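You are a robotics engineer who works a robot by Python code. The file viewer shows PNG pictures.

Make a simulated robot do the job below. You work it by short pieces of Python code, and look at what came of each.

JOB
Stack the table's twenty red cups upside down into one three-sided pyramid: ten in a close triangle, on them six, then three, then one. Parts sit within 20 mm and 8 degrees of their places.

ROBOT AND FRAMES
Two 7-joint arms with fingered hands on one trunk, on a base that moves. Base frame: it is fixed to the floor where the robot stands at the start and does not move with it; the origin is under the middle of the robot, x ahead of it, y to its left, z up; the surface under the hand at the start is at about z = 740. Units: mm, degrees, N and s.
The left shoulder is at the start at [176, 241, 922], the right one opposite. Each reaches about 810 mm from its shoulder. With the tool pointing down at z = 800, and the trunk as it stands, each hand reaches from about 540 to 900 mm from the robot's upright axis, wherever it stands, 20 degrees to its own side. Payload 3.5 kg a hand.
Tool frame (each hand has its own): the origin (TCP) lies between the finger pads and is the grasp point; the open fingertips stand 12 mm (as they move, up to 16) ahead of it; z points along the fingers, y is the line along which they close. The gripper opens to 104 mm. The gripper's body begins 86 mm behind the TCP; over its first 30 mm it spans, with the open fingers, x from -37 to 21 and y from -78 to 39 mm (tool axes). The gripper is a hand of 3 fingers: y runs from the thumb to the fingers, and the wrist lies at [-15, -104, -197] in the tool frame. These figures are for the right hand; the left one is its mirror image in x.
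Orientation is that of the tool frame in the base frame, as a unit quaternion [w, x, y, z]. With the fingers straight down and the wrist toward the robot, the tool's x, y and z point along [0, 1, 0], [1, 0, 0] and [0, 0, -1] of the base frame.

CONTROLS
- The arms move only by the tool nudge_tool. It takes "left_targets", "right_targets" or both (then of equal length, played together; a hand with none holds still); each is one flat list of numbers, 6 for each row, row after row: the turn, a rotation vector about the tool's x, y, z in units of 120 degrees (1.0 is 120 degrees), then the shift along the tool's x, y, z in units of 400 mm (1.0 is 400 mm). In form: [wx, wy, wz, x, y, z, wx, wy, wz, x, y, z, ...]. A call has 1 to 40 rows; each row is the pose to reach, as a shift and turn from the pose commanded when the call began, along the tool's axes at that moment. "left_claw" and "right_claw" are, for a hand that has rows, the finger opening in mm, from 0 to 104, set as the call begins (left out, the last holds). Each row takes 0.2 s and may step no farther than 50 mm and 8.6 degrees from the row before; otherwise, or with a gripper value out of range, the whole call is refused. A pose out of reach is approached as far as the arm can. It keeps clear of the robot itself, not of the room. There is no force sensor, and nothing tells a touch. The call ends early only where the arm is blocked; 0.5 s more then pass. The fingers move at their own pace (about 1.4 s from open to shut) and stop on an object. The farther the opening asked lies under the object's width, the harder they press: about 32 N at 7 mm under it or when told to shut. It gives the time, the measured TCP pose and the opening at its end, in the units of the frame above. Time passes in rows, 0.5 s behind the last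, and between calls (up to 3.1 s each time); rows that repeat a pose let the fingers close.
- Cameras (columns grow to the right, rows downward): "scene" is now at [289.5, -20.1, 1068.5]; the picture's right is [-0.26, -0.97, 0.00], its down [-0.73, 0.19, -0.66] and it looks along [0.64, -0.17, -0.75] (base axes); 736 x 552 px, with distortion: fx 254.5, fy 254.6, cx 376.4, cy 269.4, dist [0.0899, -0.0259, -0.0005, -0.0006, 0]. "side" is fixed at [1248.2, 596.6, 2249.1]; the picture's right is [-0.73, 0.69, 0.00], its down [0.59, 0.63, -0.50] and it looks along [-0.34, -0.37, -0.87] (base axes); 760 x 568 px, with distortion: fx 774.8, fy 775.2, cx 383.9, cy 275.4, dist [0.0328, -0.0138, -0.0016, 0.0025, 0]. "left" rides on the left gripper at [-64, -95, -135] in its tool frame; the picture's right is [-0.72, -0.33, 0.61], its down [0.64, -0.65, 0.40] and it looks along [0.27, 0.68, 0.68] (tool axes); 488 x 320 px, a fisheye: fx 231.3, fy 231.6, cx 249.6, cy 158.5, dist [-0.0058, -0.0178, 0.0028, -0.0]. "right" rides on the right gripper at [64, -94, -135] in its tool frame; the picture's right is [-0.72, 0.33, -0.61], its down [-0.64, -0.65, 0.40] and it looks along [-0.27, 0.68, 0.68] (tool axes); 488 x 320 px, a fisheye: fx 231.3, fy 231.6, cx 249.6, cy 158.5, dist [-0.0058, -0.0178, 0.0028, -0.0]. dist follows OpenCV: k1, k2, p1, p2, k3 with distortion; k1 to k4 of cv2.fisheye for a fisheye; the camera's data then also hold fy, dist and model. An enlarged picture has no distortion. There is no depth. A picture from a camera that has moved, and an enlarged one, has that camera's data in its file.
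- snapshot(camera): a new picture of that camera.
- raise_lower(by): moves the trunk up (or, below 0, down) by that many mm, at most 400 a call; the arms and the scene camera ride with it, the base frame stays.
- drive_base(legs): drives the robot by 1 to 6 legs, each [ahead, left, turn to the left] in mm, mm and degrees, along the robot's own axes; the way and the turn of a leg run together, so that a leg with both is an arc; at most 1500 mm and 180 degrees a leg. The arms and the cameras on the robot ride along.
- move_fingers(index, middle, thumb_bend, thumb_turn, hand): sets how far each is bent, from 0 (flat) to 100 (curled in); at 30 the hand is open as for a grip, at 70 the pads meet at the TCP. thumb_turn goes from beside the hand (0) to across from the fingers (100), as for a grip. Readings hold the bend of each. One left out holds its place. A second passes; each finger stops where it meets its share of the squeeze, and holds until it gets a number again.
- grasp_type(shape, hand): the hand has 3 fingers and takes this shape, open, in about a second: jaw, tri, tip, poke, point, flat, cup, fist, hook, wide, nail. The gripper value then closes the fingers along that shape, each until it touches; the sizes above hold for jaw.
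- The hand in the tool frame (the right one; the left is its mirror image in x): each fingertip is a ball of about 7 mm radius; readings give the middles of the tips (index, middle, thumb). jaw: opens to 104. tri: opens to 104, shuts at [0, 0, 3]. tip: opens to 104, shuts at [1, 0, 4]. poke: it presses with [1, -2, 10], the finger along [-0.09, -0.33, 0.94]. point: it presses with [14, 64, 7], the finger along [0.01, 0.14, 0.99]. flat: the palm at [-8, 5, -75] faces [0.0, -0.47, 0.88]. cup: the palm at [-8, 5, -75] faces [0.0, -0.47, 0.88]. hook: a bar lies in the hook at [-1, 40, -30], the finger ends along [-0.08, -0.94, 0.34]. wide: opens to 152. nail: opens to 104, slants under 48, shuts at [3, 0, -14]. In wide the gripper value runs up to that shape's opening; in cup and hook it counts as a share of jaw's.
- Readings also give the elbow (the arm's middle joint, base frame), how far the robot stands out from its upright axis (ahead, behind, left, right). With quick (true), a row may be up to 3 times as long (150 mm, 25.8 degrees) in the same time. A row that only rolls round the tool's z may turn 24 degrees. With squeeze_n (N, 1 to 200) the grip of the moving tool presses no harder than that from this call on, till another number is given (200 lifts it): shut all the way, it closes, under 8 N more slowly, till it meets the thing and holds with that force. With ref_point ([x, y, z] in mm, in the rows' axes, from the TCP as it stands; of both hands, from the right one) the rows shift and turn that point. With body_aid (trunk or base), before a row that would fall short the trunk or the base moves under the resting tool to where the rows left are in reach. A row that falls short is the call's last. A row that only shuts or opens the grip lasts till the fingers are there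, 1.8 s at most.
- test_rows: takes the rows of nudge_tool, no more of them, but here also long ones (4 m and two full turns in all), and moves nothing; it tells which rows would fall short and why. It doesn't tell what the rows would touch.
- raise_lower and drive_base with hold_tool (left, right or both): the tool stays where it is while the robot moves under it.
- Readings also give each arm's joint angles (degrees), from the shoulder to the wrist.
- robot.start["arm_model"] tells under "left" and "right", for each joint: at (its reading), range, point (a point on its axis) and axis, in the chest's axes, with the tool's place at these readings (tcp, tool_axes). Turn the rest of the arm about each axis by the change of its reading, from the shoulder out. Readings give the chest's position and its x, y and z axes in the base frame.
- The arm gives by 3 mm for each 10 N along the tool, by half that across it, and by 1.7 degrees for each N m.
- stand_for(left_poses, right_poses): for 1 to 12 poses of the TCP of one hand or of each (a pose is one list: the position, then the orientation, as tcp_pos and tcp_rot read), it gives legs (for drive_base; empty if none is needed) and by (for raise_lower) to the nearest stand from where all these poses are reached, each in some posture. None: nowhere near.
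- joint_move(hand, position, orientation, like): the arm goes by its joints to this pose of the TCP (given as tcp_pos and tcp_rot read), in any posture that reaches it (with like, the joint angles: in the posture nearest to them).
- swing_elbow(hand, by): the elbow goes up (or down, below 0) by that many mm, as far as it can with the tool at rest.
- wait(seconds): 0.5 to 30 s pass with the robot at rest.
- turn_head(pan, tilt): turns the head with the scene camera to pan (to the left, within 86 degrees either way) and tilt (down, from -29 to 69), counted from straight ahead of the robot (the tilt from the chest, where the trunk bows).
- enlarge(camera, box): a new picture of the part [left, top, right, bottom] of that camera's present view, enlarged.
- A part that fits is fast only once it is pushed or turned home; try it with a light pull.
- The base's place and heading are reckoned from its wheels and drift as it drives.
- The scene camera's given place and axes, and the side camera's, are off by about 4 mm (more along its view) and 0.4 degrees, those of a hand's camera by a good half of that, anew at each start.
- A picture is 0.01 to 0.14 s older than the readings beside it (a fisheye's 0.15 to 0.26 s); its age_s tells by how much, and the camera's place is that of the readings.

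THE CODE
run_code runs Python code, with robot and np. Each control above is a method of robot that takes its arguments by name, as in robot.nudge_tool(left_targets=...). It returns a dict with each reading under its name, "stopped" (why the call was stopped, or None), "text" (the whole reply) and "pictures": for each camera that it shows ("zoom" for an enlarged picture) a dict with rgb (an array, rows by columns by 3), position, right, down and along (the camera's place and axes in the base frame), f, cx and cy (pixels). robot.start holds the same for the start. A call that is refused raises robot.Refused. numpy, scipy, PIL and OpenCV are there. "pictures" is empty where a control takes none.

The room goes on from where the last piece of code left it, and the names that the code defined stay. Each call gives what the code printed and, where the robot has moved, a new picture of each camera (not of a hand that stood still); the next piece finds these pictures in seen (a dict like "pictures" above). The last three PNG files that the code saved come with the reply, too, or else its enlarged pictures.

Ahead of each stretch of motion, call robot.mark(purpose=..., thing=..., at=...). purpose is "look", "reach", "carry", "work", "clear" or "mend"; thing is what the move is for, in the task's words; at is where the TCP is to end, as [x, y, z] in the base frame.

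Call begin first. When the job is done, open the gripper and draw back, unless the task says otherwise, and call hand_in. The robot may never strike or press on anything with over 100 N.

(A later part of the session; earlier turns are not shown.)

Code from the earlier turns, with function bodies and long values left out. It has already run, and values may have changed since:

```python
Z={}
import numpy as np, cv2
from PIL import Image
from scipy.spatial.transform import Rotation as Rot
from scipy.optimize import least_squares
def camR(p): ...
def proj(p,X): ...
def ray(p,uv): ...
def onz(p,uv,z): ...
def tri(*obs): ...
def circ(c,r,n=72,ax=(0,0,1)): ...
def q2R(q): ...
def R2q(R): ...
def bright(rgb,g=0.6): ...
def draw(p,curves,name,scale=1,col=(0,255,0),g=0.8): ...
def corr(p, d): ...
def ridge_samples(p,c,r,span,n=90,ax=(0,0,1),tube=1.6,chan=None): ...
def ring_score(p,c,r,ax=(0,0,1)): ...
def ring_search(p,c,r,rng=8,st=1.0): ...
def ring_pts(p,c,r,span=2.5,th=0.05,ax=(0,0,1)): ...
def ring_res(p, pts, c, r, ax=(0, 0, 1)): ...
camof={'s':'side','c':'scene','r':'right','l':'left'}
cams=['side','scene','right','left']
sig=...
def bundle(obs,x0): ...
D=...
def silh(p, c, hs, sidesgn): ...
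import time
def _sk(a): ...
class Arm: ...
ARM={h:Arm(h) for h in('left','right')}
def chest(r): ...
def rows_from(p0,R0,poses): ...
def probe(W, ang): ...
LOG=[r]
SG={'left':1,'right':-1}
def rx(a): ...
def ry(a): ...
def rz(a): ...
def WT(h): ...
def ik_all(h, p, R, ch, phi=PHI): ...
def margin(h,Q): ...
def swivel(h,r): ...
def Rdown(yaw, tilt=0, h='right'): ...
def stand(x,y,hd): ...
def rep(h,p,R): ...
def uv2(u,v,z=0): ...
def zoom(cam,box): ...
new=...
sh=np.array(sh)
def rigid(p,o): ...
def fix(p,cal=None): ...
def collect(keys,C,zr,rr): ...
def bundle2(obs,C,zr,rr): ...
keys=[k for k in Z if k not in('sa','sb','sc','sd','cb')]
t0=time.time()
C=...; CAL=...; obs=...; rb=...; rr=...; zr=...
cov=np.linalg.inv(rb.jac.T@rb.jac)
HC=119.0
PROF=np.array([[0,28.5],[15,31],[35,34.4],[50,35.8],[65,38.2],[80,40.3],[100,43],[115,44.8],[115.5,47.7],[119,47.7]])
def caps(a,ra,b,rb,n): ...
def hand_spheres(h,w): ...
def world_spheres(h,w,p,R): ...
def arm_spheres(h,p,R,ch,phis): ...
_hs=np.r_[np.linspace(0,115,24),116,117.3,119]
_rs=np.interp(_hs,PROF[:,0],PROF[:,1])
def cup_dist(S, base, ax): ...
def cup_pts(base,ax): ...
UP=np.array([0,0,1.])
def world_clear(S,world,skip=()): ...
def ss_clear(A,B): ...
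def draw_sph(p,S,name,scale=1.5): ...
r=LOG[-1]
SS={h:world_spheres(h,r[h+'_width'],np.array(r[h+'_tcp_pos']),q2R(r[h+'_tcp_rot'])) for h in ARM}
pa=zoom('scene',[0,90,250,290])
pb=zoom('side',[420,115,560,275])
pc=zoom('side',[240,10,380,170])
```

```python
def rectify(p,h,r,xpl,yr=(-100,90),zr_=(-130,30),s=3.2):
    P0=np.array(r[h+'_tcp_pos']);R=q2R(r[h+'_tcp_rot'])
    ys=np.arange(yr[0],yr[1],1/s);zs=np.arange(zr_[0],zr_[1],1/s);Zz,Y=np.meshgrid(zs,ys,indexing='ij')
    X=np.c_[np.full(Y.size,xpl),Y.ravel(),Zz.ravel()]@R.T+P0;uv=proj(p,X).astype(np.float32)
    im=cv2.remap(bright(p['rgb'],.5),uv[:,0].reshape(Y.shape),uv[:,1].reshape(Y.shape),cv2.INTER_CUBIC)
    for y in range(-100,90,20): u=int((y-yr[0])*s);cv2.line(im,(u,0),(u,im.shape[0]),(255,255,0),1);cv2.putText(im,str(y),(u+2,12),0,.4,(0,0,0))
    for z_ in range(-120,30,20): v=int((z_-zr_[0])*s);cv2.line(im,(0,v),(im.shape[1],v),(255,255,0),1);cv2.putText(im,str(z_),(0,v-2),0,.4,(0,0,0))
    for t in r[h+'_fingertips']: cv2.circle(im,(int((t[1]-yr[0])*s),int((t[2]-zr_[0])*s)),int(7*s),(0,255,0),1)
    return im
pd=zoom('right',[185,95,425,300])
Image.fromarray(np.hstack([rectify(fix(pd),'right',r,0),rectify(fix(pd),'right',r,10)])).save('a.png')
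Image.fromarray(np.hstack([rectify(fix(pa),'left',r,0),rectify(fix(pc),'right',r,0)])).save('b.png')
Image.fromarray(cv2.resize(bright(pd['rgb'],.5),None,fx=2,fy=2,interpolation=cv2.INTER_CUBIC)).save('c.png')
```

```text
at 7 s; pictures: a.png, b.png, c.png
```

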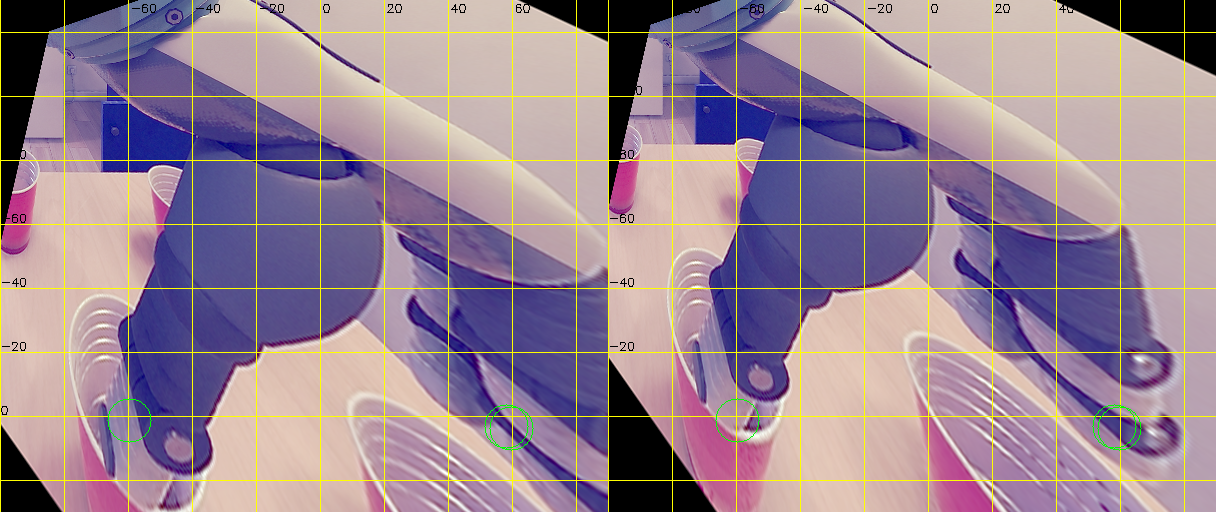

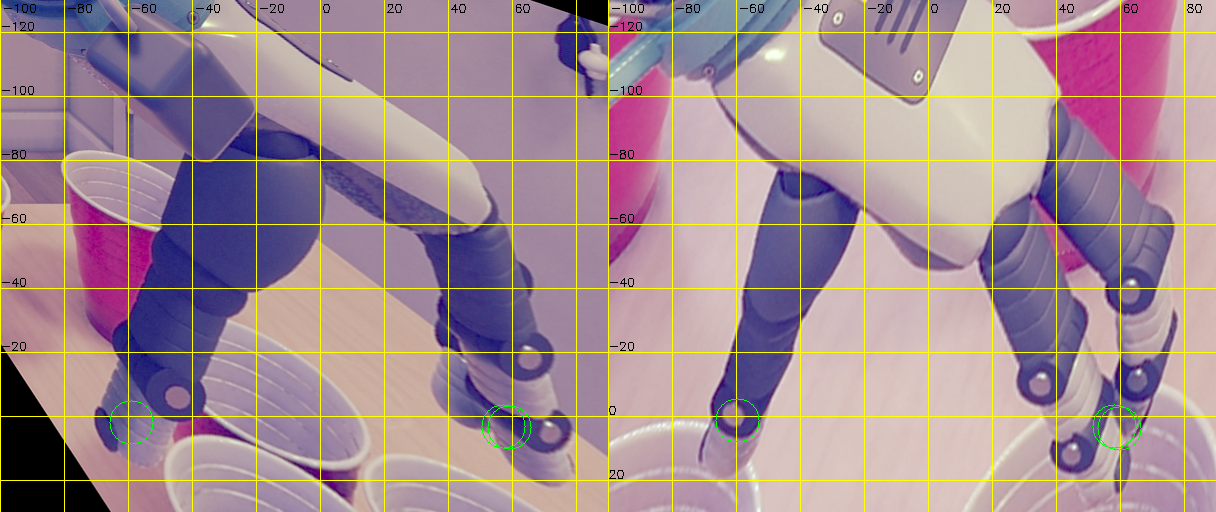

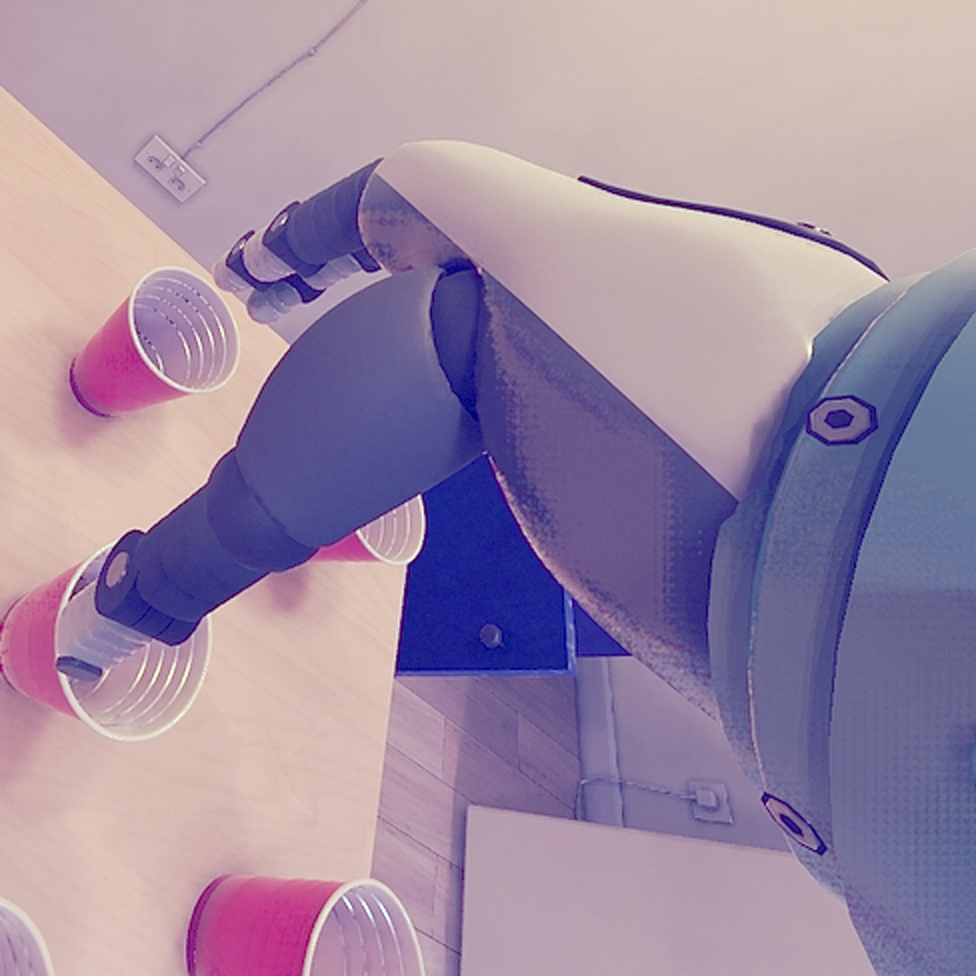

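```python
open('/workdir/plan2.py','w').write('''
from scipy.spatial.transform import Slerp
_hsC={}
def hand_spheres(h,w):
    key=(h,round(w))
    if key in _hsC: return _hsC[key]
    y=w/2+7; S=[]; c=(104-w)/2
    for xs,dy in(((5.5,9,12,12),0),((-10.5,-14,-18,-22),1)):
        k=[(np.array([xs[0],y+dy-.5,3.5]),7.2),(np.array([xs[1],y-1+dy+c*.15,-14]),8.5),(np.array([xs[2],y-7+dy+c*.5,-35]),10.5),(np.array([xs[3],28,-75]),14)]
        for (a,ra),(b,rb) in zip(k[:-1],k[1:]): S.append(caps(a,ra,b,rb,4)[:-1])
    k=[(np.array([0,-y-.5,1.5]),7.5),(np.array([4,-y+2.5-c*.15,-20]),9),(np.array([9,-y+10-c*.5,-48]),13),(np.array([12,-40,-90]),20)]
    for (a,ra),(b,rb) in zip(k[:-1],k[1:]): S.append(caps(a,ra,b,rb,4)[:-1])
    S.append(caps([5,18,-82],18,[3,-48,-122],26,4));S.append(caps([-20,18,-82],18,[-22,-48,-122],26,4))
    S.append(caps([-15,-66,-148],39,[-15,-104,-197],54,3))
    S.append(caps([15,-80,-160],10,[68,-100,-143],22,3))
    S=np.vstack(S)
    if h=='left': S[:,0]*=-1
    _hsC[key]=S
    return S
OTH={'left':'right','right':'left'}
def uv2(u,v,z=0): return np.array([340,0,z])+rz(-7)@[u,v,0]
def Rho(h,roll=20,beta=-7): return rz(beta)@ry(-roll)@rx(-90*SG[h])@Rdown(0)
def sstep(t): t=np.clip(t,0,1); return t*t*(3-2*t)
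def leg(p0,R0,p1,R1,l0=0,l1=0,a=60,b=60,d0=None,d1=None,win=(0,1),via=None):
    d0=-R0[:,2] if d0 is None else np.asarray(d0,float); d1=-R1[:,2] if d1 is None else np.asarray(d1,float)
    A=p0+d0*l0; B=p1+d1*l1; cp=[A,A+d0*a]+([np.asarray(v,float) for v in via] if via is not None else [])+[B+d1*b,B]
    from math import comb
    t=np.linspace(0,1,121); n=len(cp)-1
    M=sum(comb(n,i)*np.outer(t**i*(1-t)**(n-i),cp[i]) for i in range(n+1))
    f=np.clip((t-win[0])/(win[1]-win[0]),0,1); f=0.6*sstep(f)+0.4*f
    P=[M];F=[f]
    if l0>0: P.insert(0,p0+np.outer(np.linspace(0,l0,15)[:-1],d0));F.insert(0,np.zeros(14))
    if l1>0: P.append(p1+np.outer(np.linspace(l1,0,15)[1:],d1));F.append(np.ones(14))
    return np.vstack(P),np.concatenate(F),R0,R1
def timing(L,a0=22,a1=11,vmax=47,wmax=8.2):
    P,F,R0,R1=L; ang=np.degrees(Rot.from_matrix(R0.T@R1).magnitude())
    dp=np.linalg.norm(np.diff(P,axis=0),axis=1); dth=np.abs(np.diff(F))*ang
    e=np.maximum(dp,dth*vmax/wmax); s=np.r_[0,np.cumsum(e)]; sm=(s[1:]+s[:-1])/2
    v=np.minimum(vmax,np.minimum(np.sqrt(2*a0*sm+4),np.sqrt(2*a1*(s[-1]-sm)+4)))
    return np.r_[0,np.cumsum(e/v+1e-9)]
def sample(L,n=None,**kw):
    P,F,R0,R1=L; T=timing(L,**kw); n=n or max(1,int(np.ceil(T[-1])))
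    tt=np.linspace(0,T[-1],n+1)[1:]; rv=Rot.from_matrix(R0.T@R1).as_rotvec()
    return [(np.array([np.interp(t,T,P[:,j]) for j in range(3)]),R0@Rot.from_rotvec(rv*np.interp(t,T,F)).as_matrix()) for t in tt]
def nrows(L,**kw): return max(1,int(np.ceil(timing(L,**kw)[-1])))
def dens(start,rows):
    out=[]; prev=start
    for p,R in rows:
        out.append(((prev[0]+p)/2,prev[1]@Rot.from_rotvec(Rot.from_matrix(prev[1].T@R).as_rotvec()/2).as_matrix())); out.append((p,R)); prev=(p,R)
    return out
def check(start,rows,w,held,world,ch,skip={},phis=(55,105),verbose=False,table=736):
    # held[h]=(base,ax) in the tool frame or None
    DD={h:dens(start[h],rows[h]) for h in rows}; n=len(DD['left']); res={}
    def upd(k,v,i,x=None):
        if k not in res or v<res[k][0]: res[k]=(round(float(v),1),(i+1)/2,x)
    for i in range(n):
        HS={};AS={};CU={}
        for h in DD:
            p,R=DD[h][i]; HS[h]=world_spheres(h,w[h],p,R); AS[h],Q,d=arm_spheres(h,p,R,ch,phis); c=h[0]
            Qa,_,_,_=ik_all(h,p,R,ch,np.arange(50,125,10.)); upd(c+'joint',margin(h,Qa).max() if d<581 else -1,i,round(d))
            v,k=world_clear(HS[h],world,skip.get(h,())); upd(c+'hand',v,i,k)
            v,k=world_clear(AS[h],world); upd(c+'arm',v,i,k)
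            if held.get(h) is not None:
                CU[h]=(p+R@held[h][0],R@held[h][1]); cp=cup_pts(*CU[h]); cp=cp[cp[:,2]>-1e9]
                z0=start[h][0]; z1=rows[h][-1][0]
                if min(np.linalg.norm(p-z0),np.linalg.norm(p-z1))>held[h][2]:
                    v,k=world_clear(cp,world,skip.get(h,())); upd(c+'cup',v,i,k)
        upd('LR',ss_clear(np.vstack([HS['left'],AS['left']]),np.vstack([HS['right'],AS['right']])),i)
        for h in CU:
            o=OTH[h]; v=cup_dist(np.vstack([HS[o],AS[o]]),*CU[h]).min()
            if (DD[o][i][0]-DD[h][i][0])@DD[h][i][1][:,2]>135 or np.linalg.norm(DD[o][i][0]-DD[h][i][0])>135: upd('cupX',v,i)
    return res
''')
exec(open('/workdir/plan2.py').read())
CH=chest(LOG[-1]); ZT=735.5; PITCH=98.5; PU,PV=350,-100
rowh=PITCH*np.sqrt(3)/2
def slot(level,r_,j):
    n=4-level; u=PU+(r_-(n-1)/3)*rowh; v=PV+(j-(n-r_-1)/2)*PITCH
    return uv2(u,v,ZT+level*HC)
# (picking hand, cup, slot(level,row,index from the right))
SEQ=[('right',10,(0,3,0)),('right',11,(0,2,1)),('right',12,(0,2,0)),('right',13,(0,1,1)),('right',14,(0,0,2)),('right',15,(0,1,0)),('right',16,(0,0,1)),
('left',0,(0,0,0)),('left',6,(0,1,2)),('left',1,(0,0,3))]
world0={i:(np.r_[c,ZT],UP) for i,c in enumerate(C)}
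DA=12.5;DB=22
def pick_scan(h,i,world,w=104):
    out=[]
    for yaw in range(-130,131,5):
        R=Rdown(yaw); p=world[i][0]+[0,0,HC-DA]-R@[1.2*SG[h],0,0]
        cl=min(world_clear(world_spheres(h,w,p+[0,0,dz],R),world,(i,))[0] for dz in(0,8,16))
        m=99
        for dz in(0,130):
            Q,_,_,d=ik_all(h,p+[0,0,dz],R,CH,np.arange(60,115,10.)); m=min(m,margin(h,Q).max() if d<580 else -1)
        if m>5 and cl>0: out.append((yaw,round(min(cl,40)),round(m)))
    return out
W=dict(world0)
for h,i in [('right',10),('right',11),('right',12),('right',13),('right',14),('right',15),('right',16),('left',0),('left',2),('left',1)]:
    o=pick_scan(h,i,W); print(h,i,o[::2] if len(o)>12 else o)
    if i!=2: del W[i]
```

```text
right 10 [(-80, 40, 6), (-70, 40, 9), (-60, 40, 13), (-50, 40, 18), (-40, 40, 23), (-30, 40, 29), (-20, 40, 35), (-10, 40, 33), (0, 40, 33), (10, 40, 33), (20, 40, 34), (30, 40, 37), (40, 40, 40), (50, 40, 44), (60, 40, 49), (70, 40, 52), (80, 40, 46), (90, 40, 41), (100, 40, 36), (110, 40, 29), (120, 40, 25), (130, 40, 18)]
right 11 [(-60, 40, 23), (-50, 40, 34), (-40, 40, 39), (-30, 40, 43), (-20, 40, 46), (-10, 40, 48), (0, 40, 49), (10, 40, 48), (20, 40, 42), (30, 40, 31)]
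right 12 [(-55, 40, 27), (-50, 40, 32), (-45, 40, 35), (-40, 40, 36), (-35, 40, 37), (-30, 40, 37), (-25, 40, 37), (-20, 40, 35), (-15, 40, 33), (-10, 40, 29), (-5, 40, 24)]
right 13 [(-100, 40, 5), (-90, 40, 8), (-80, 40, 12), (-70, 40, 17), (-60, 40, 22), (-50, 40, 28), (-40, 40, 27), (-30, 40, 28), (-20, 40, 28), (-10, 40, 28), (0, 40, 29), (10, 40, 32), (20, 40, 35), (30, 40, 39), (40, 40, 43), (50, 40, 49), (60, 40, 46), (70, 40, 41), (80, 40, 38), (90, 40, 31), (100, 40, 26), (110, 40, 20), (120, 40, 16), (130, 40, 10)]
right 14 [(-75, 40, 6), (45, 40, 8), (55, 40, 13), (65, 40, 17), (75, 40, 21), (85, 40, 25), (95, 40, 28), (105, 40, 32), (115, 40, 28), (125, 40, 26)]
right 15 [(-125, 40, 6), (-115, 40, 9), (-105, 40, 8), (-95, 40, 9), (-85, 40, 15), (-75, 40, 13), (-65, 40, 20), (-55, 40, 20), (-45, 40, 23), (-35, 40, 23), (-25, 40, 25), (-15, 40, 28), (-5, 40, 31), (5, 40, 35), (15, 40, 40), (25, 40, 39), (35, 40, 43), (45, 40, 38), (55, 40, 32), (65, 40, 31), (75, 40, 24), (85, 40, 21), (95, 40, 15), (105, 40, 12), (115, 40, 7)]
right 16 [(0, 40, 6), (10, 40, 10), (20, 40, 14), (30, 40, 18), (40, 40, 20), (50, 40, 15), (60, 40, 12), (70, 40, 14), (80, 40, 9)]
left 0 [(-95, 3, 28), (-90, 7, 26), (-85, 13, 24), (-80, 18, 21), (-75, 14, 19), (-70, 10, 17), (-65, 5, 15)]
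left 2 [(-105, 0, 36)]
left 1 [(-95, 2, 43), (-55, 1, 34)]
at 7 s; pictures: none, as the robot has not moved
```

```python
open('/workdir/plan3.py','w').write('''
WA=104;WB=80;HOVER=22
def pick_pose(h,base,yaw,dx=0,dy=0,da=None):
    R=Rdown(yaw); return base+[0,0,HC-(da or DA)]-R@[1.2*SG[h]+dx,dy,0],R
def place_pose(h,sl,yaw):
    R=Rdown(yaw); return sl+[0,0,HC-DB]-R@[1.2*SG[h],0,0],R
def heldA(h): return (np.array([1.2*SG[h],0,HC-DA]),np.array([0,0,-1.]),25)
def heldB(h): return (np.array([1.2*SG[h],0,-DB]),np.array([0,0,1.]),25)
def ho_poses(A,M,roll=20,beta=-7):
    B=OTH[A]; RA=Rho(A,roll,beta);RB=Rho(B,roll,beta); base=M+RA[:,2]*HC/2
    return {A:(base-RA@heldA(A)[0],RA),B:(base-RB@heldB(B)[0],RB)}
def pad(rows,start,pre,n):
    rows=[start]*pre+list(rows); return rows+[rows[-1]]*(n-len(rows))
def plan_out(A,st,pick,place,delayB=1,lA=45,lB=70,viaA=None,viaB=None,aA=50,bA=70,winA=(0,.9),winB=(0,.85)):
    B=OTH[A]; rows={}
    LA=leg(*st[A],*pick,l0=22,l1=lA,a=aA,b=bA,win=winA,via=viaA) if pick is not None else None
    LB=leg(*st[B],place[0]+[0,0,HOVER],place[1],l0=0,l1=lB,a=25,b=50,win=winB,via=viaB) if place is not None else None
    n=max(nrows(LA) if LA else 0,nrows(LB)+delayB if LB else 0)
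    rows[A]=pad(sample(LA,n),st[A],1,n+1) if LA else [st[A]]*(n+1)
    rows[B]=pad(sample(LB,n-delayB),st[B],1+delayB,n+1) if LB else [st[B]]*(n+1)
    return rows
def plan_in(A,st,ho,lA=70,aA=70,lead=2,viaA=None,viaB=None,lB=30,aB=50,winA=(0.1,1),winB=(0,.9),bA=30):
    B=OTH[A]
    LA=leg(*st[A],*ho[A],l0=lA,l1=0,a=aA,b=bA,d0=UP,win=winA,via=viaA); LB=leg(*st[B],*ho[B],l0=lB,l1=48,a=aB,b=40,win=winB,via=viaB)
    nA=nrows(LA,a0=16,a1=22); n=max(nA+lead,nrows(LB)+1)
    return {A:pad(sample(LA,n-lead,a0=16,a1=22),st[A],0,n),B:pad(sample(LB,n-1),st[B],1,n)}
def place_scan(h,sl,world,yaws):
    out=[]
    for yaw in yaws:
        p,R=place_pose(h,sl,yaw); cl=min(world_clear(world_spheres(h,WB,p+[0,0,dz],R),world)[0] for dz in(0,15)); m=99
        for dz in(0,130):
            Q,_,_,d=ik_all(h,p+[0,0,dz],R,CH,np.arange(60,115,10.)); m=min(m,margin(h,Q).max() if d<580 else -1)
        out.append((yaw,round(min(cl,40)),round(m)))
    return out
def fmt(res): return ' '.join(f"{k}:{v[0]:.0f}@{v[1]}"+(f"/{v[2]}" if v[2] is not None else '') for k,v in res.items() if v[0]<45)
''')
exec(open('/workdir/plan3.py').read())
W=dict(world0)
for k,(h,i,sl) in enumerate(SEQ[:7]):
    del W[i]; print(k,sl,slot(*sl),place_scan('left',slot(*sl),W,range(-70,1,10))); W['p%d'%k]=(slot(*sl)+[0,0,HC],-UP)
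```

```text
0 (0, 3, 0) [ 844.54 -162.7   735.5 ] [(-70, 40, -1), (-60, 40, 17), (-50, 40, 22), (-40, 40, 23), (-30, 40, 23), (-20, 40, 21), (-10, 40, 18), (0, 40, 14)]
1 (0, 2, 1) [ 765.87 -103.42  735.5 ] [(-70, 14, 45), (-60, 11, 46), (-50, 10, 46), (-40, 11, 45), (-30, 11, 44), (-20, 11, 42), (-10, 14, 39), (0, 19, 35)]
2 (0, 2, 0) [ 753.87 -201.19  735.5 ] [(-70, 21, 28), (-60, 28, 29), (-50, 35, 29), (-40, 34, 28), (-30, 26, 26), (-20, 19, 24), (-10, 14, 20), (0, 11, 17)]
3 (0, 1, 1) [ 675.2  -141.91  735.5 ] [(-70, 14, 46), (-60, 11, 43), (-50, 10, 40), (-40, 11, 39), (-30, 11, 39), (-20, 11, 37), (-10, 14, 33), (0, 11, 29)]
4 (0, 0, 2) [596.54 -82.63 735.5 ] [(-70, 14, 21), (-60, 11, 18), (-50, 10, 16), (-40, 11, 15), (-30, 11, 14), (-20, 11, 15), (-10, 14, 17), (0, 19, 19)]
5 (0, 1, 0) [ 663.2  -239.67  735.5 ] [(-70, 21, 28), (-60, 28, 27), (-50, 35, 26), (-40, 34, 24), (-30, 26, 22), (-20, 19, 19), (-10, 14, 15), (0, 11, 12)]
6 (0, 0, 1) [ 584.53 -180.4   735.5 ] [(-70, 14, 33), (-60, 11, 30), (-50, 10, 29), (-40, 11, 29), (-30, 11, 30), (-20, 11, 27), (-10, 14, 22), (0, 11, 18)]
at 7 s; pictures: none, as the robot has not moved
```

```python
def rd(r): return {h:(np.array(r[h+'_tcp_pos'],float),q2R(r[h+'_tcp_rot'])) for h in ARM}
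PY={10:10,11:0,12:-25,13:20,14:65,15:10,16:40}
BY=[-30,-35,-40,-35,-60,-45,-45]
M1=uv2(350,-80,1010)
def last(rows): return {h:rows[h][-1] for h in rows}
W=dict(world0); st=rd(LOG[-1]); A='right';B='left'
for k in range(8):
    i=SEQ[k][1] if k<7 else None
    pk=pick_pose(A,W[i][0],PY[i]) if i else None; pl=place_pose(B,slot(*SEQ[k-1][2]),BY[k-1]) if k else None
    rows=plan_out(A,st,pk,pl)
    print(k,'OUT',len(rows[A]),fmt(check(st,rows,{A:WA,B:WB if not k else 64},{B:heldB(B) if k else None},W,CH,skip={A:(i,)})))
    st=last(rows)
    if k: st[B]=pl; W['p%d'%(k-1)]=(slot(*SEQ[k-1][2])+[0,0,HC],-UP)
    if k==7: break
    del W[i]; rows=plan_in(A,st,ho_poses(A,M1),lB=30 if k else 0,aB=50 if k else 0)
    print(k,'IN ',len(rows[A]),fmt(check(st,rows,{A:97,B:WB},{A:heldA(A)},W,CH,skip={B:('p%d'%(k-1),)})))
    st=last(rows)
```

```text
0 OUT 10 rjoint:32@1.0/371 ljoint:4@0.5/252
0 IN  18 rjoint:25@9.5/346 rarm:13@16.0/16 ljoint:3@3.5/250 cupX:27@15.0
1 OUT 18 rjoint:32@3.0/372 rarm:13@0.5/16 ljoint:24@18.0/553 cupX:32@4.0
1 IN  18 rjoint:31@14.0/368 rarm:13@16.0/16 ljoint:23@1.0/557 cupX:28@15.0
2 OUT 18 rjoint:30@4.0/365 rarm:13@0.5/16 ljoint:30@5.0/364 lhand:23@18.0/p0 cupX:37@3.5 lcup:13@16.0/p0
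2 IN  18 rjoint:29@13.0/360 rarm:13@16.0/16 ljoint:32@17.5/371 lhand:12@0.5/p0 cupX:29@15.0
3 OUT 18 rjoint:32@4.0/371 rarm:13@0.5/16 ljoint:28@18.0/502 lhand:40@18.0/p0 cupX:28@4.0 lcup:13@16.0/p0
3 IN  18 rjoint:30@12.5/364 rarm:13@16.0/16 ljoint:28@1.0/506 lhand:34@0.5/p0 cupX:29@15.0
4 OUT 18 rjoint:17@15.0/309 rarm:13@0.5/16 ljoint:25@8.0/345 lhand:23@18.0/p2 cupX:23@4.0 lcup:13@16.0/p1
4 IN  19 rjoint:16@3.0/307 rarm:13@17.0/16 ljoint:27@9.0/351 lhand:12@0.5/p2 cupX:34@15.5
5 OUT 19 rjoint:29@6.0/360 rarm:13@0.5/16 ljoint:18@16.0/315 lhand:21@19.0/p3 cupX:28@3.5 lcup:13@17.0/p3
5 IN  18 rjoint:26@11.5/349 rarm:13@16.0/16 ljoint:18@4.0/316 lhand:11@1.0/p3 cupX:32@15.0
6 OUT 18 rjoint:20@14.0/322 rarm:13@0.5/16 ljoint:26@18.0/462 lhand:44@18.0/p2 cupX:24@3.5 lcup:7@13.0/p3
6 IN  18 rjoint:19@5.5/318 ljoint:25@1.0/466 lhand:38@1.0/p2 cupX:31@15.0
7 OUT 18 rjoint:32@18.0/373 ljoint:20@10.0/324 lhand:21@18.0/p5 LR:-22@15.0 lcup:10@13.0/p3
at 7 s; pictures: none, as the robot has not moved
```

```python
open('/workdir/exe.py','w').write('''
def go(rows,claw={},squeeze=None,blend=0.3,dry=False):
    kw={}
    for h in rows: kw[h+'_targets']=rows_from(*CMD[h],rows[h])
    t=robot.test_rows(**kw)['text']
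    if 'fall short' in t or 'every row is in reach' not in t:
        print('TEST:',t); raise RuntimeError('rows would fall short')
    if dry: return
    for h in claw: kw[h+'_claw']=float(claw[h])
    if squeeze: kw['squeeze_n']=squeeze
    r=robot.nudge_tool(**kw); LOG.append(r); m=rd(r); o=[]
    for h in ARM:
        if h in rows: CMD[h]=rows[h][-1]
        dp=m[h][0]-CMD[h][0]; dw=Rot.from_matrix(m[h][1]@CMD[h][1].T).as_rotvec(degrees=True)
        o.append(f"{h[0]} dp{dp.round(1)} dw{dw.round(1)} w{r[h+'_width']} phi{swivel(h,r):.0f}")
        if np.linalg.norm(dp)>5 or np.linalg.norm(dw)>2: print('!! off target',h)
        elif h in rows and blend: CMD[h]=(CMD[h][0]+blend*dp,Rot.from_rotvec(blend*dw,degrees=True).as_matrix()@CMD[h][1])
    print('t',r['t'],r['stopped'],' | '.join(o))
    if r['stopped']: print(r['text']); raise RuntimeError('stopped')
    return r
def L3(p): return [round(float(x),1) for x in p]
''')
exec(open('/workdir/exe.py').read())
CMD=rd(LOG[-1]); m2=rd(LOG[-2]); print({h:(m2[h][0]-CMD[h][0]) for h in CMD})
WORLD=dict(world0); M1=uv2(350,-80,1022)
pk=pick_pose('right',WORLD[10][0],10)
rows={'right':sample(leg(*CMD['right'],*pk,l1=45,a=0,b=70,win=(0,.9)))}
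robot.mark(purpose='reach',thing='red cup',at=L3(pk[0]))
r=go(rows); print(r['text'])
```

```text
{'left': array([-0.1,  0.1, -0.1]), 'right': array([-0.1,  0.1, -0.2])}
t 8.7 None l dp[-0.2  0.1  0.1] dw[0. 0. 0.] w103.7 phi89 | r dp[-0.8 -0.2  0.1] dw[-0.1 -0.1  0.1] w104.2 phi85
t: 8.7
left_tcp_pos: [608.7, 113.4, 1047.7]
left_tcp_rot: [-0.001, 0.751, 0.66, 0.0]
left_width: 103.7
left_shape: jaw
left_bend: [30.0, 30.0, 30.0, 97.0]
left_fingertips: [[-6.0, 57.3, 3.2], [10.9, 59.3, 3.7], [-0.1, -58.9, 2.1]]
left_joint angles: [125.9, 63.9, -87.2, 140.2, 80.2, -88.9, 76.3]
left_elbow: [463.2, 416.0, 1195.6]
right_tcp_pos: [696.5, -226.5, 842.1]
right_tcp_rot: [0.001, 0.642, 0.767, 0.0]
right_width: 104.2
right_shape: jaw
right_bend: [30.0, 30.0, 29.0, 97.0]
right_fingertips: [[5.3, 59.3, 3.0], [-10.4, 59.7, 4.0], [0.5, -60.1, 1.0]]
right_joint angles: [86.0, 38.0, -88.4, 109.1, 43.9, -66.4, 61.7]
right_elbow: [451.0, -496.6, 1060.4]
right joints allow a turn about the tool's z of: [140.0, -150.0]
trunk travel left (down, up): [-226.0, 528.0]
robot x, y, heading: [168.3, -52.6, -7.4]
stands out: [625.0, 240.0, 560.0, 464.0]
chest position: [234.8, -62.2, 1132.8]
chest axes: [[0.9732, -0.1245, -0.1935], [0.1268, 0.9919, 0.0], [0.192, -0.0245, 0.9811]]
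head pan, tilt: [0.0, 52.0]
at 9 s; pictures: scene, right, side
```

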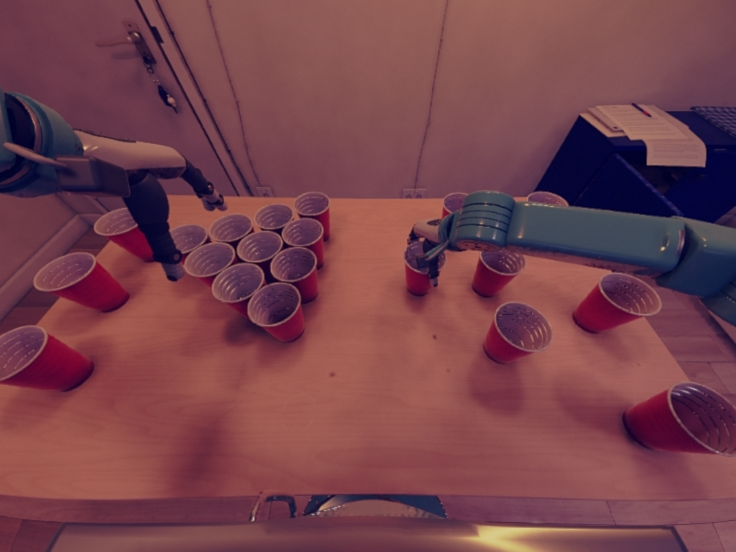

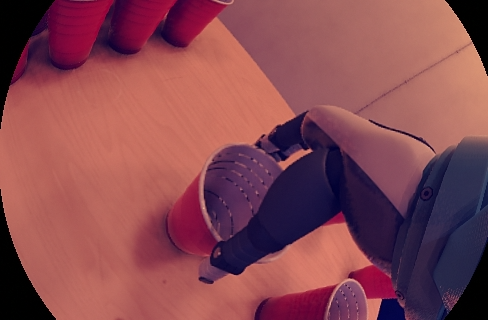

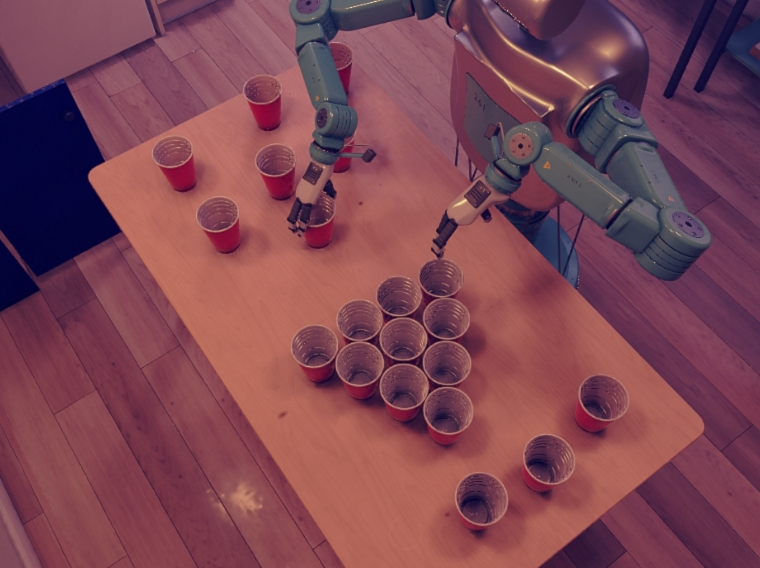

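```python
def cupcurves(base,ax,hs=(0,117.3)):
    return [circ(base+ax*h,28.5 if h==0 else 46.03,60,ax) for h in hs]
def zoom_at(cam,X,rad,ref=None):
    p=fix(dict(ref or CURPIC(cam),cam=cam)); uv=proj(p,np.vstack([circ(X,rad,16,np.asarray(X)-p['position'])]))
    H,W=p['rgb'].shape[:2]; lo=np.maximum(uv.min(0),0); hi=np.minimum(uv.max(0),[W,H])
    return zoom(cam,[lo[0],lo[1],hi[0],hi[1]])
def CURPIC(cam): return robot.snapshot(camera=cam)['pictures'][cam]
b10=WORLD[10][0]
ps=[zoom_at(c,b10+[0,0,80],90) for c in('right','scene','side')]
for p,n,sc in zip(ps,'abc',(2,1.5,1.5)): draw(fix(p),cupcurves(b10,UP),n+'.png',sc,g=.55)
Z['r20'],Z['c20'],Z['s20']=ps
```

```text
at 9 s; pictures: a.png, b.png, c.png
```

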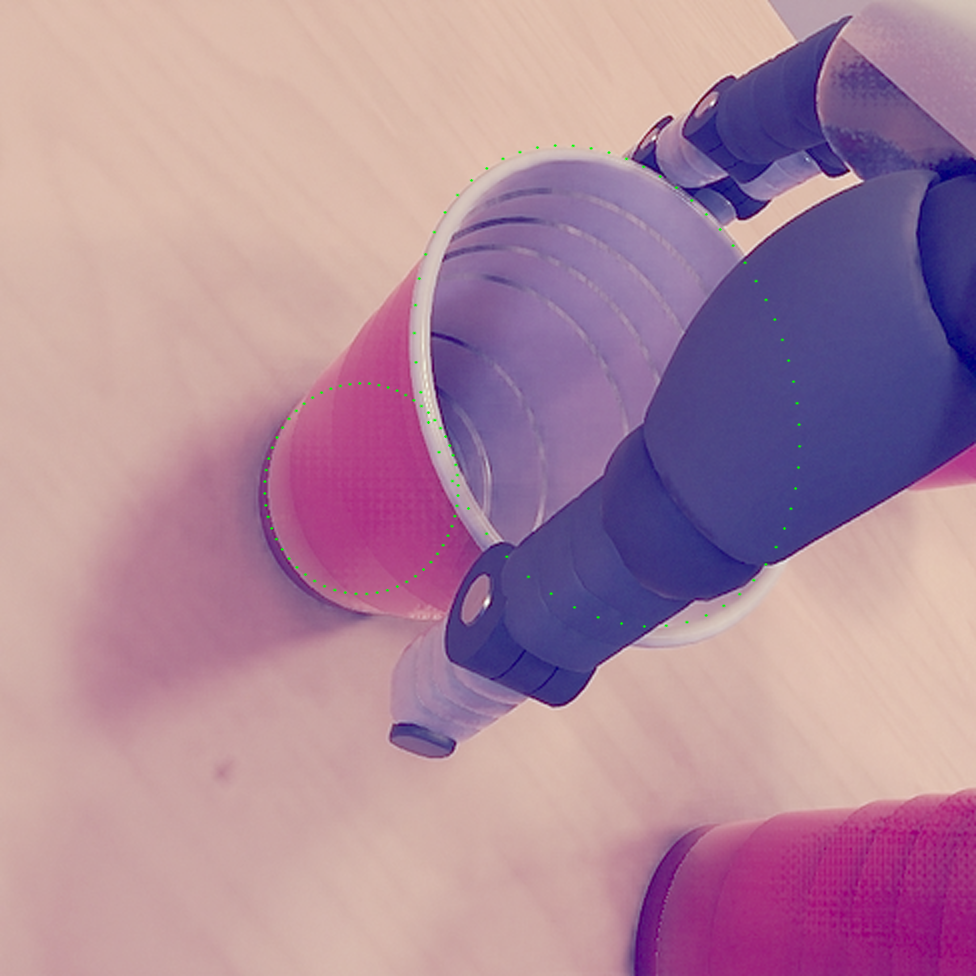

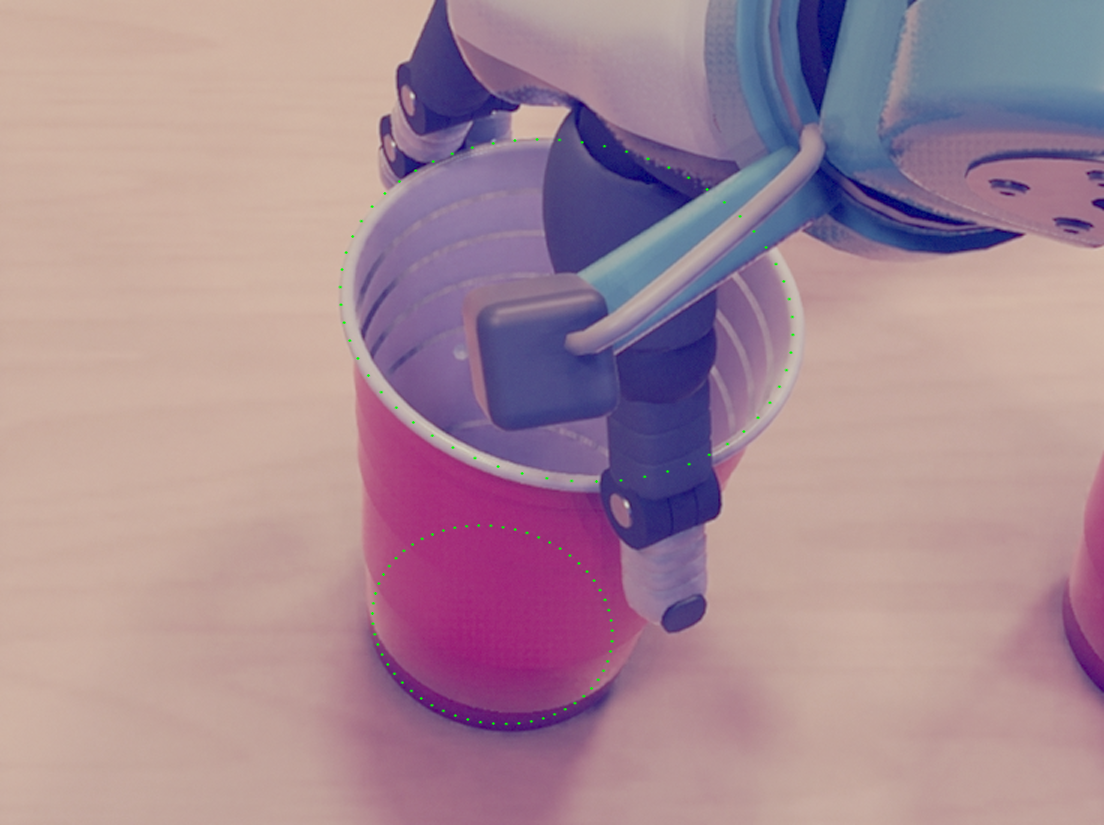

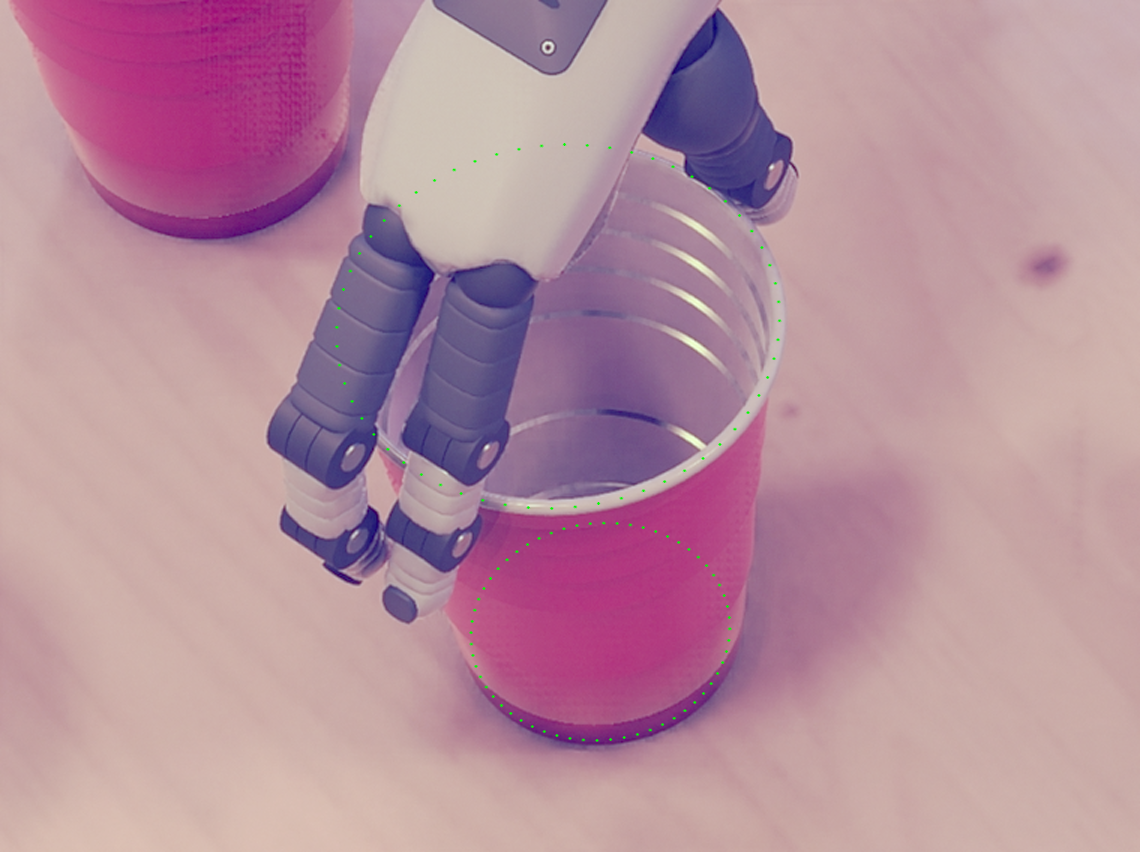

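```python
robot.mark(purpose='reach',thing='red cup (close on its rim)',at=L3(CMD['right'][0]))
r=go({'right':[CMD['right']]},claw={'right':0},squeeze=6,blend=0)
print(r['right_fingertips'],r['right_bend'])
ps=[zoom_at(c,b10+[0,0,80],90) for c in('right','scene','side')]
for p,n,sc in zip(ps,'abc',(2,1.5,1.5)): draw(fix(p),cupcurves(b10,UP),n+'.png',sc,g=.55)
Z['r21'],Z['c21'],Z['s21']=ps; R21=r
```

```text
t 9.4 None l dp[-0.1  0.1  0.1] dw[0. 0. 0.] w103.7 phi89 | r dp[-0.7 -0.1 -0.2] dw[-0.1 -0.1  0. ] w99.8 phi85
[[5.3, 59.3, 3.0], [-10.9, 50.7, 4.4], [0.5, -60.1, 1.0]] [30.0, 37.0, 29.0, 97.0]
at 9 s; pictures: scene, right, side, a.png, b.png, c.png
```

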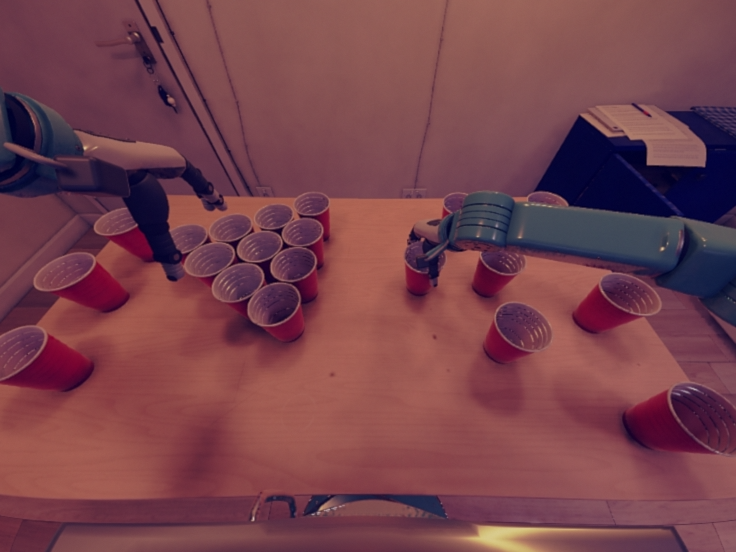

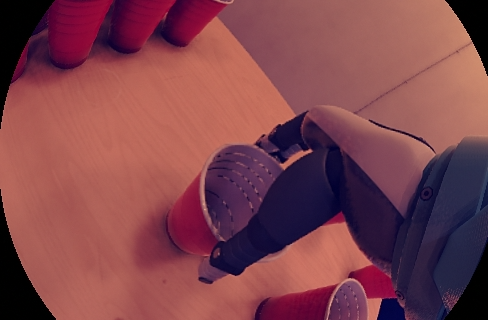

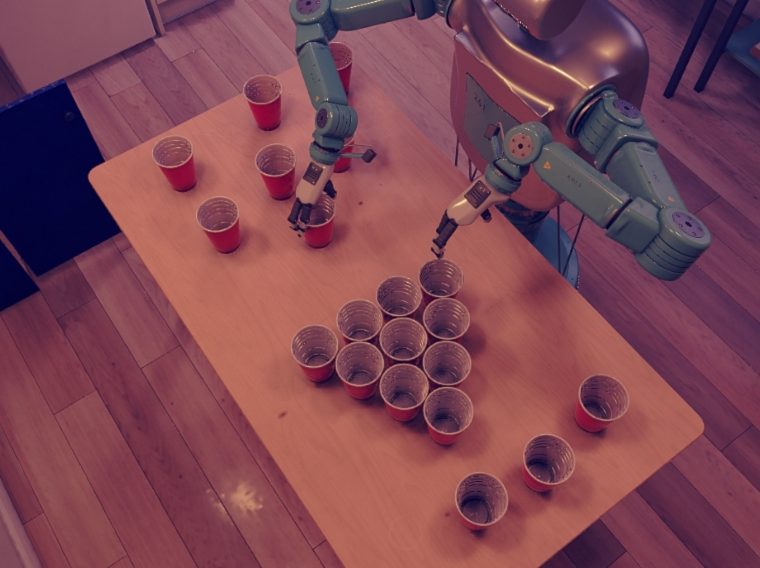

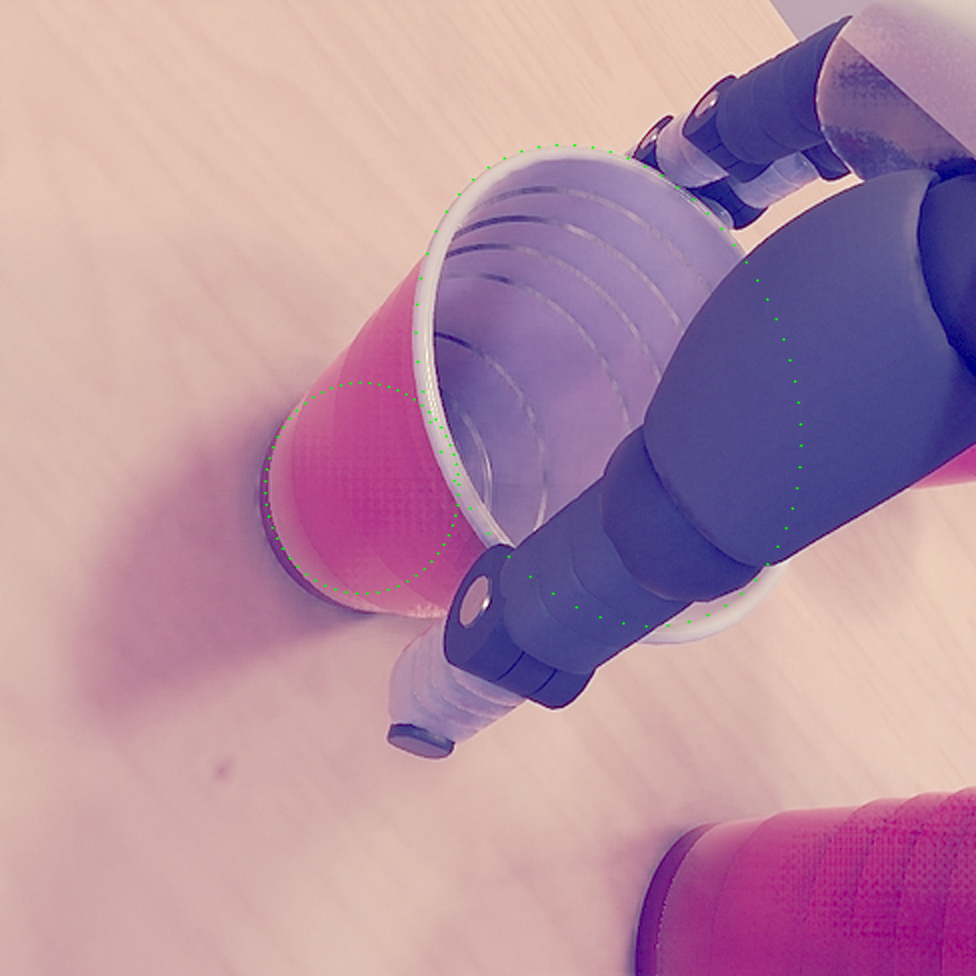

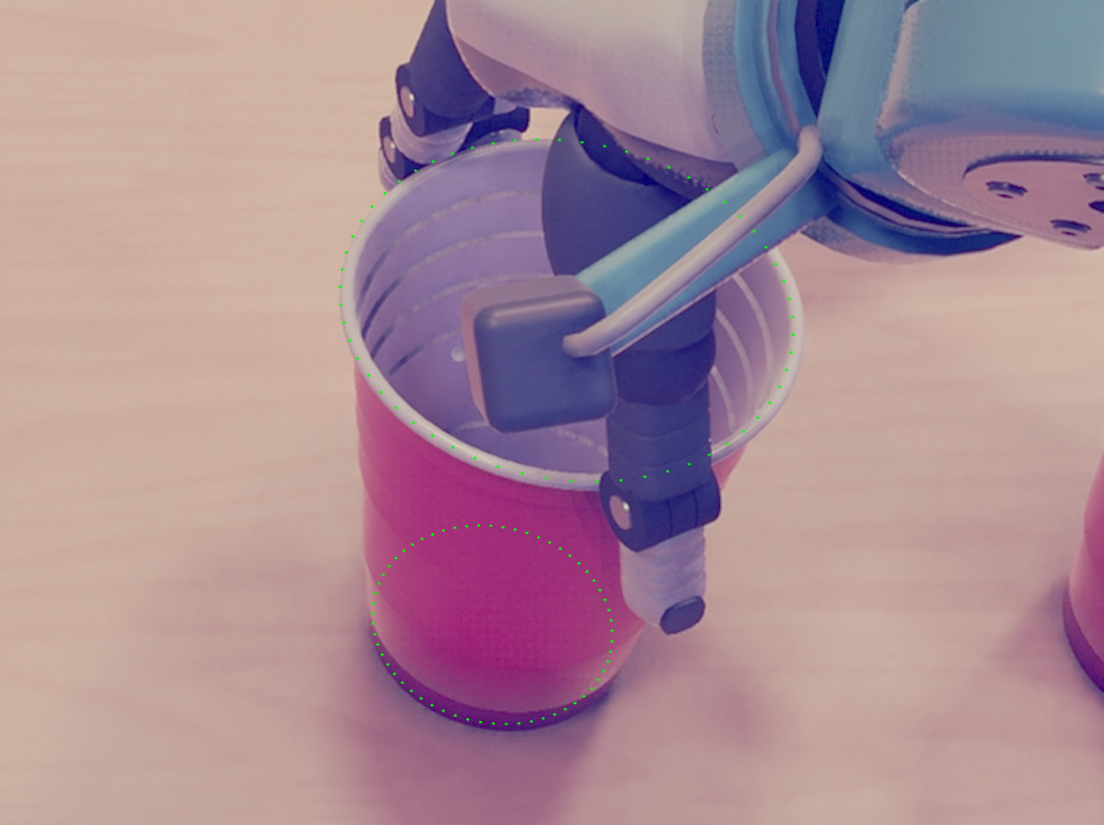

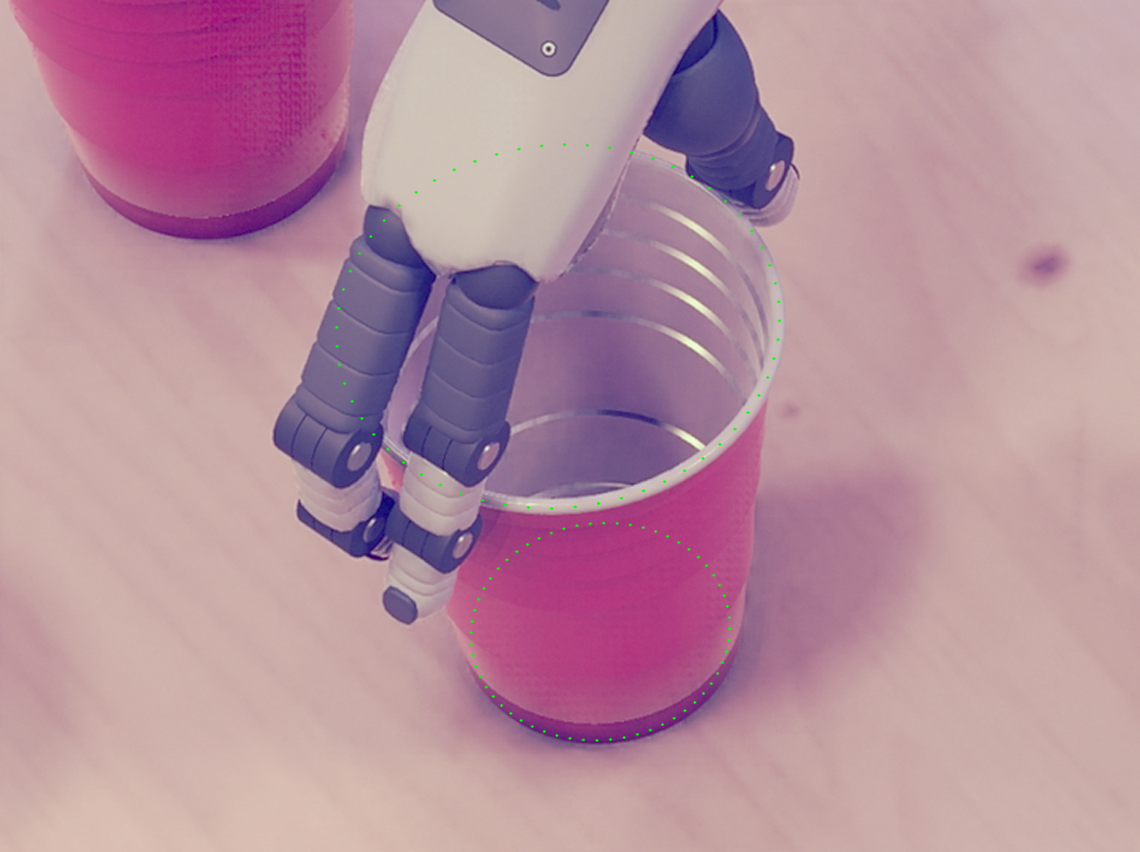

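```python
A,B='right','left'
ho=ho_poses(A,M1); pre=(ho[B][0]-ho[B][1][:,2]*50,ho[B][1])
LA=leg(*CMD[A],*ho[A],l0=70,a=70,b=30,d0=UP,win=(.1,1)); LB=leg(*CMD[B],*pre,a=60,d0=[1,0.1,0],b=40,win=(0,1))
n=max(nrows(LA,a0=16,a1=22),nrows(LB)); rows={A:sample(LA,n,a0=16,a1=22),B:sample(LB,n)}
del WORLD[10]
print(n,fmt(check(CMD,rows,{A:100,B:WB},{A:heldA(A)},WORLD,CH))); go(rows,dry=True)
robot.mark(purpose='carry',thing='red cup',at=L3(ho[A][0]))
r=go({A:rows[A][:2]}); print(r['right_fingertips'],r['right_tcp_pos'])
def held_world(h,held,pose=None):
    p,R=pose or CMD[h]; return p+R@held[0],R@held[1]
bw=held_world(A,heldA(A))
ps=[zoom_at(c,bw[0]+bw[1]*80,90) for c in('right','scene','side')]
for p,n_,sc in zip(ps,'abc',(1.5,1,1)): draw(fix(p),cupcurves(*bw),n_+'.png',sc,g=.55)
Z['r22'],Z['c22'],Z['s22']=ps; R22=r
```

```text
16 rjoint:25@10.0/346 rarm:16@16.0/16 ljoint:4@0.5/255 cupX:27@15.5
t 10.3 None l dp[0.  0.  0.1] dw[0. 0. 0.] w103.7 phi89 | r dp[-0.9  1.   1.2] dw[-0.1 -0.1  0.1] w91.5 phi86
[[6.2, 55.0, 3.8], [-10.6, 43.6, 4.1], [0.5, -55.8, 3.2]] [696.2, -225.3, 879.8]
at 10 s; pictures: scene, right, side, a.png, b.png, c.png
```

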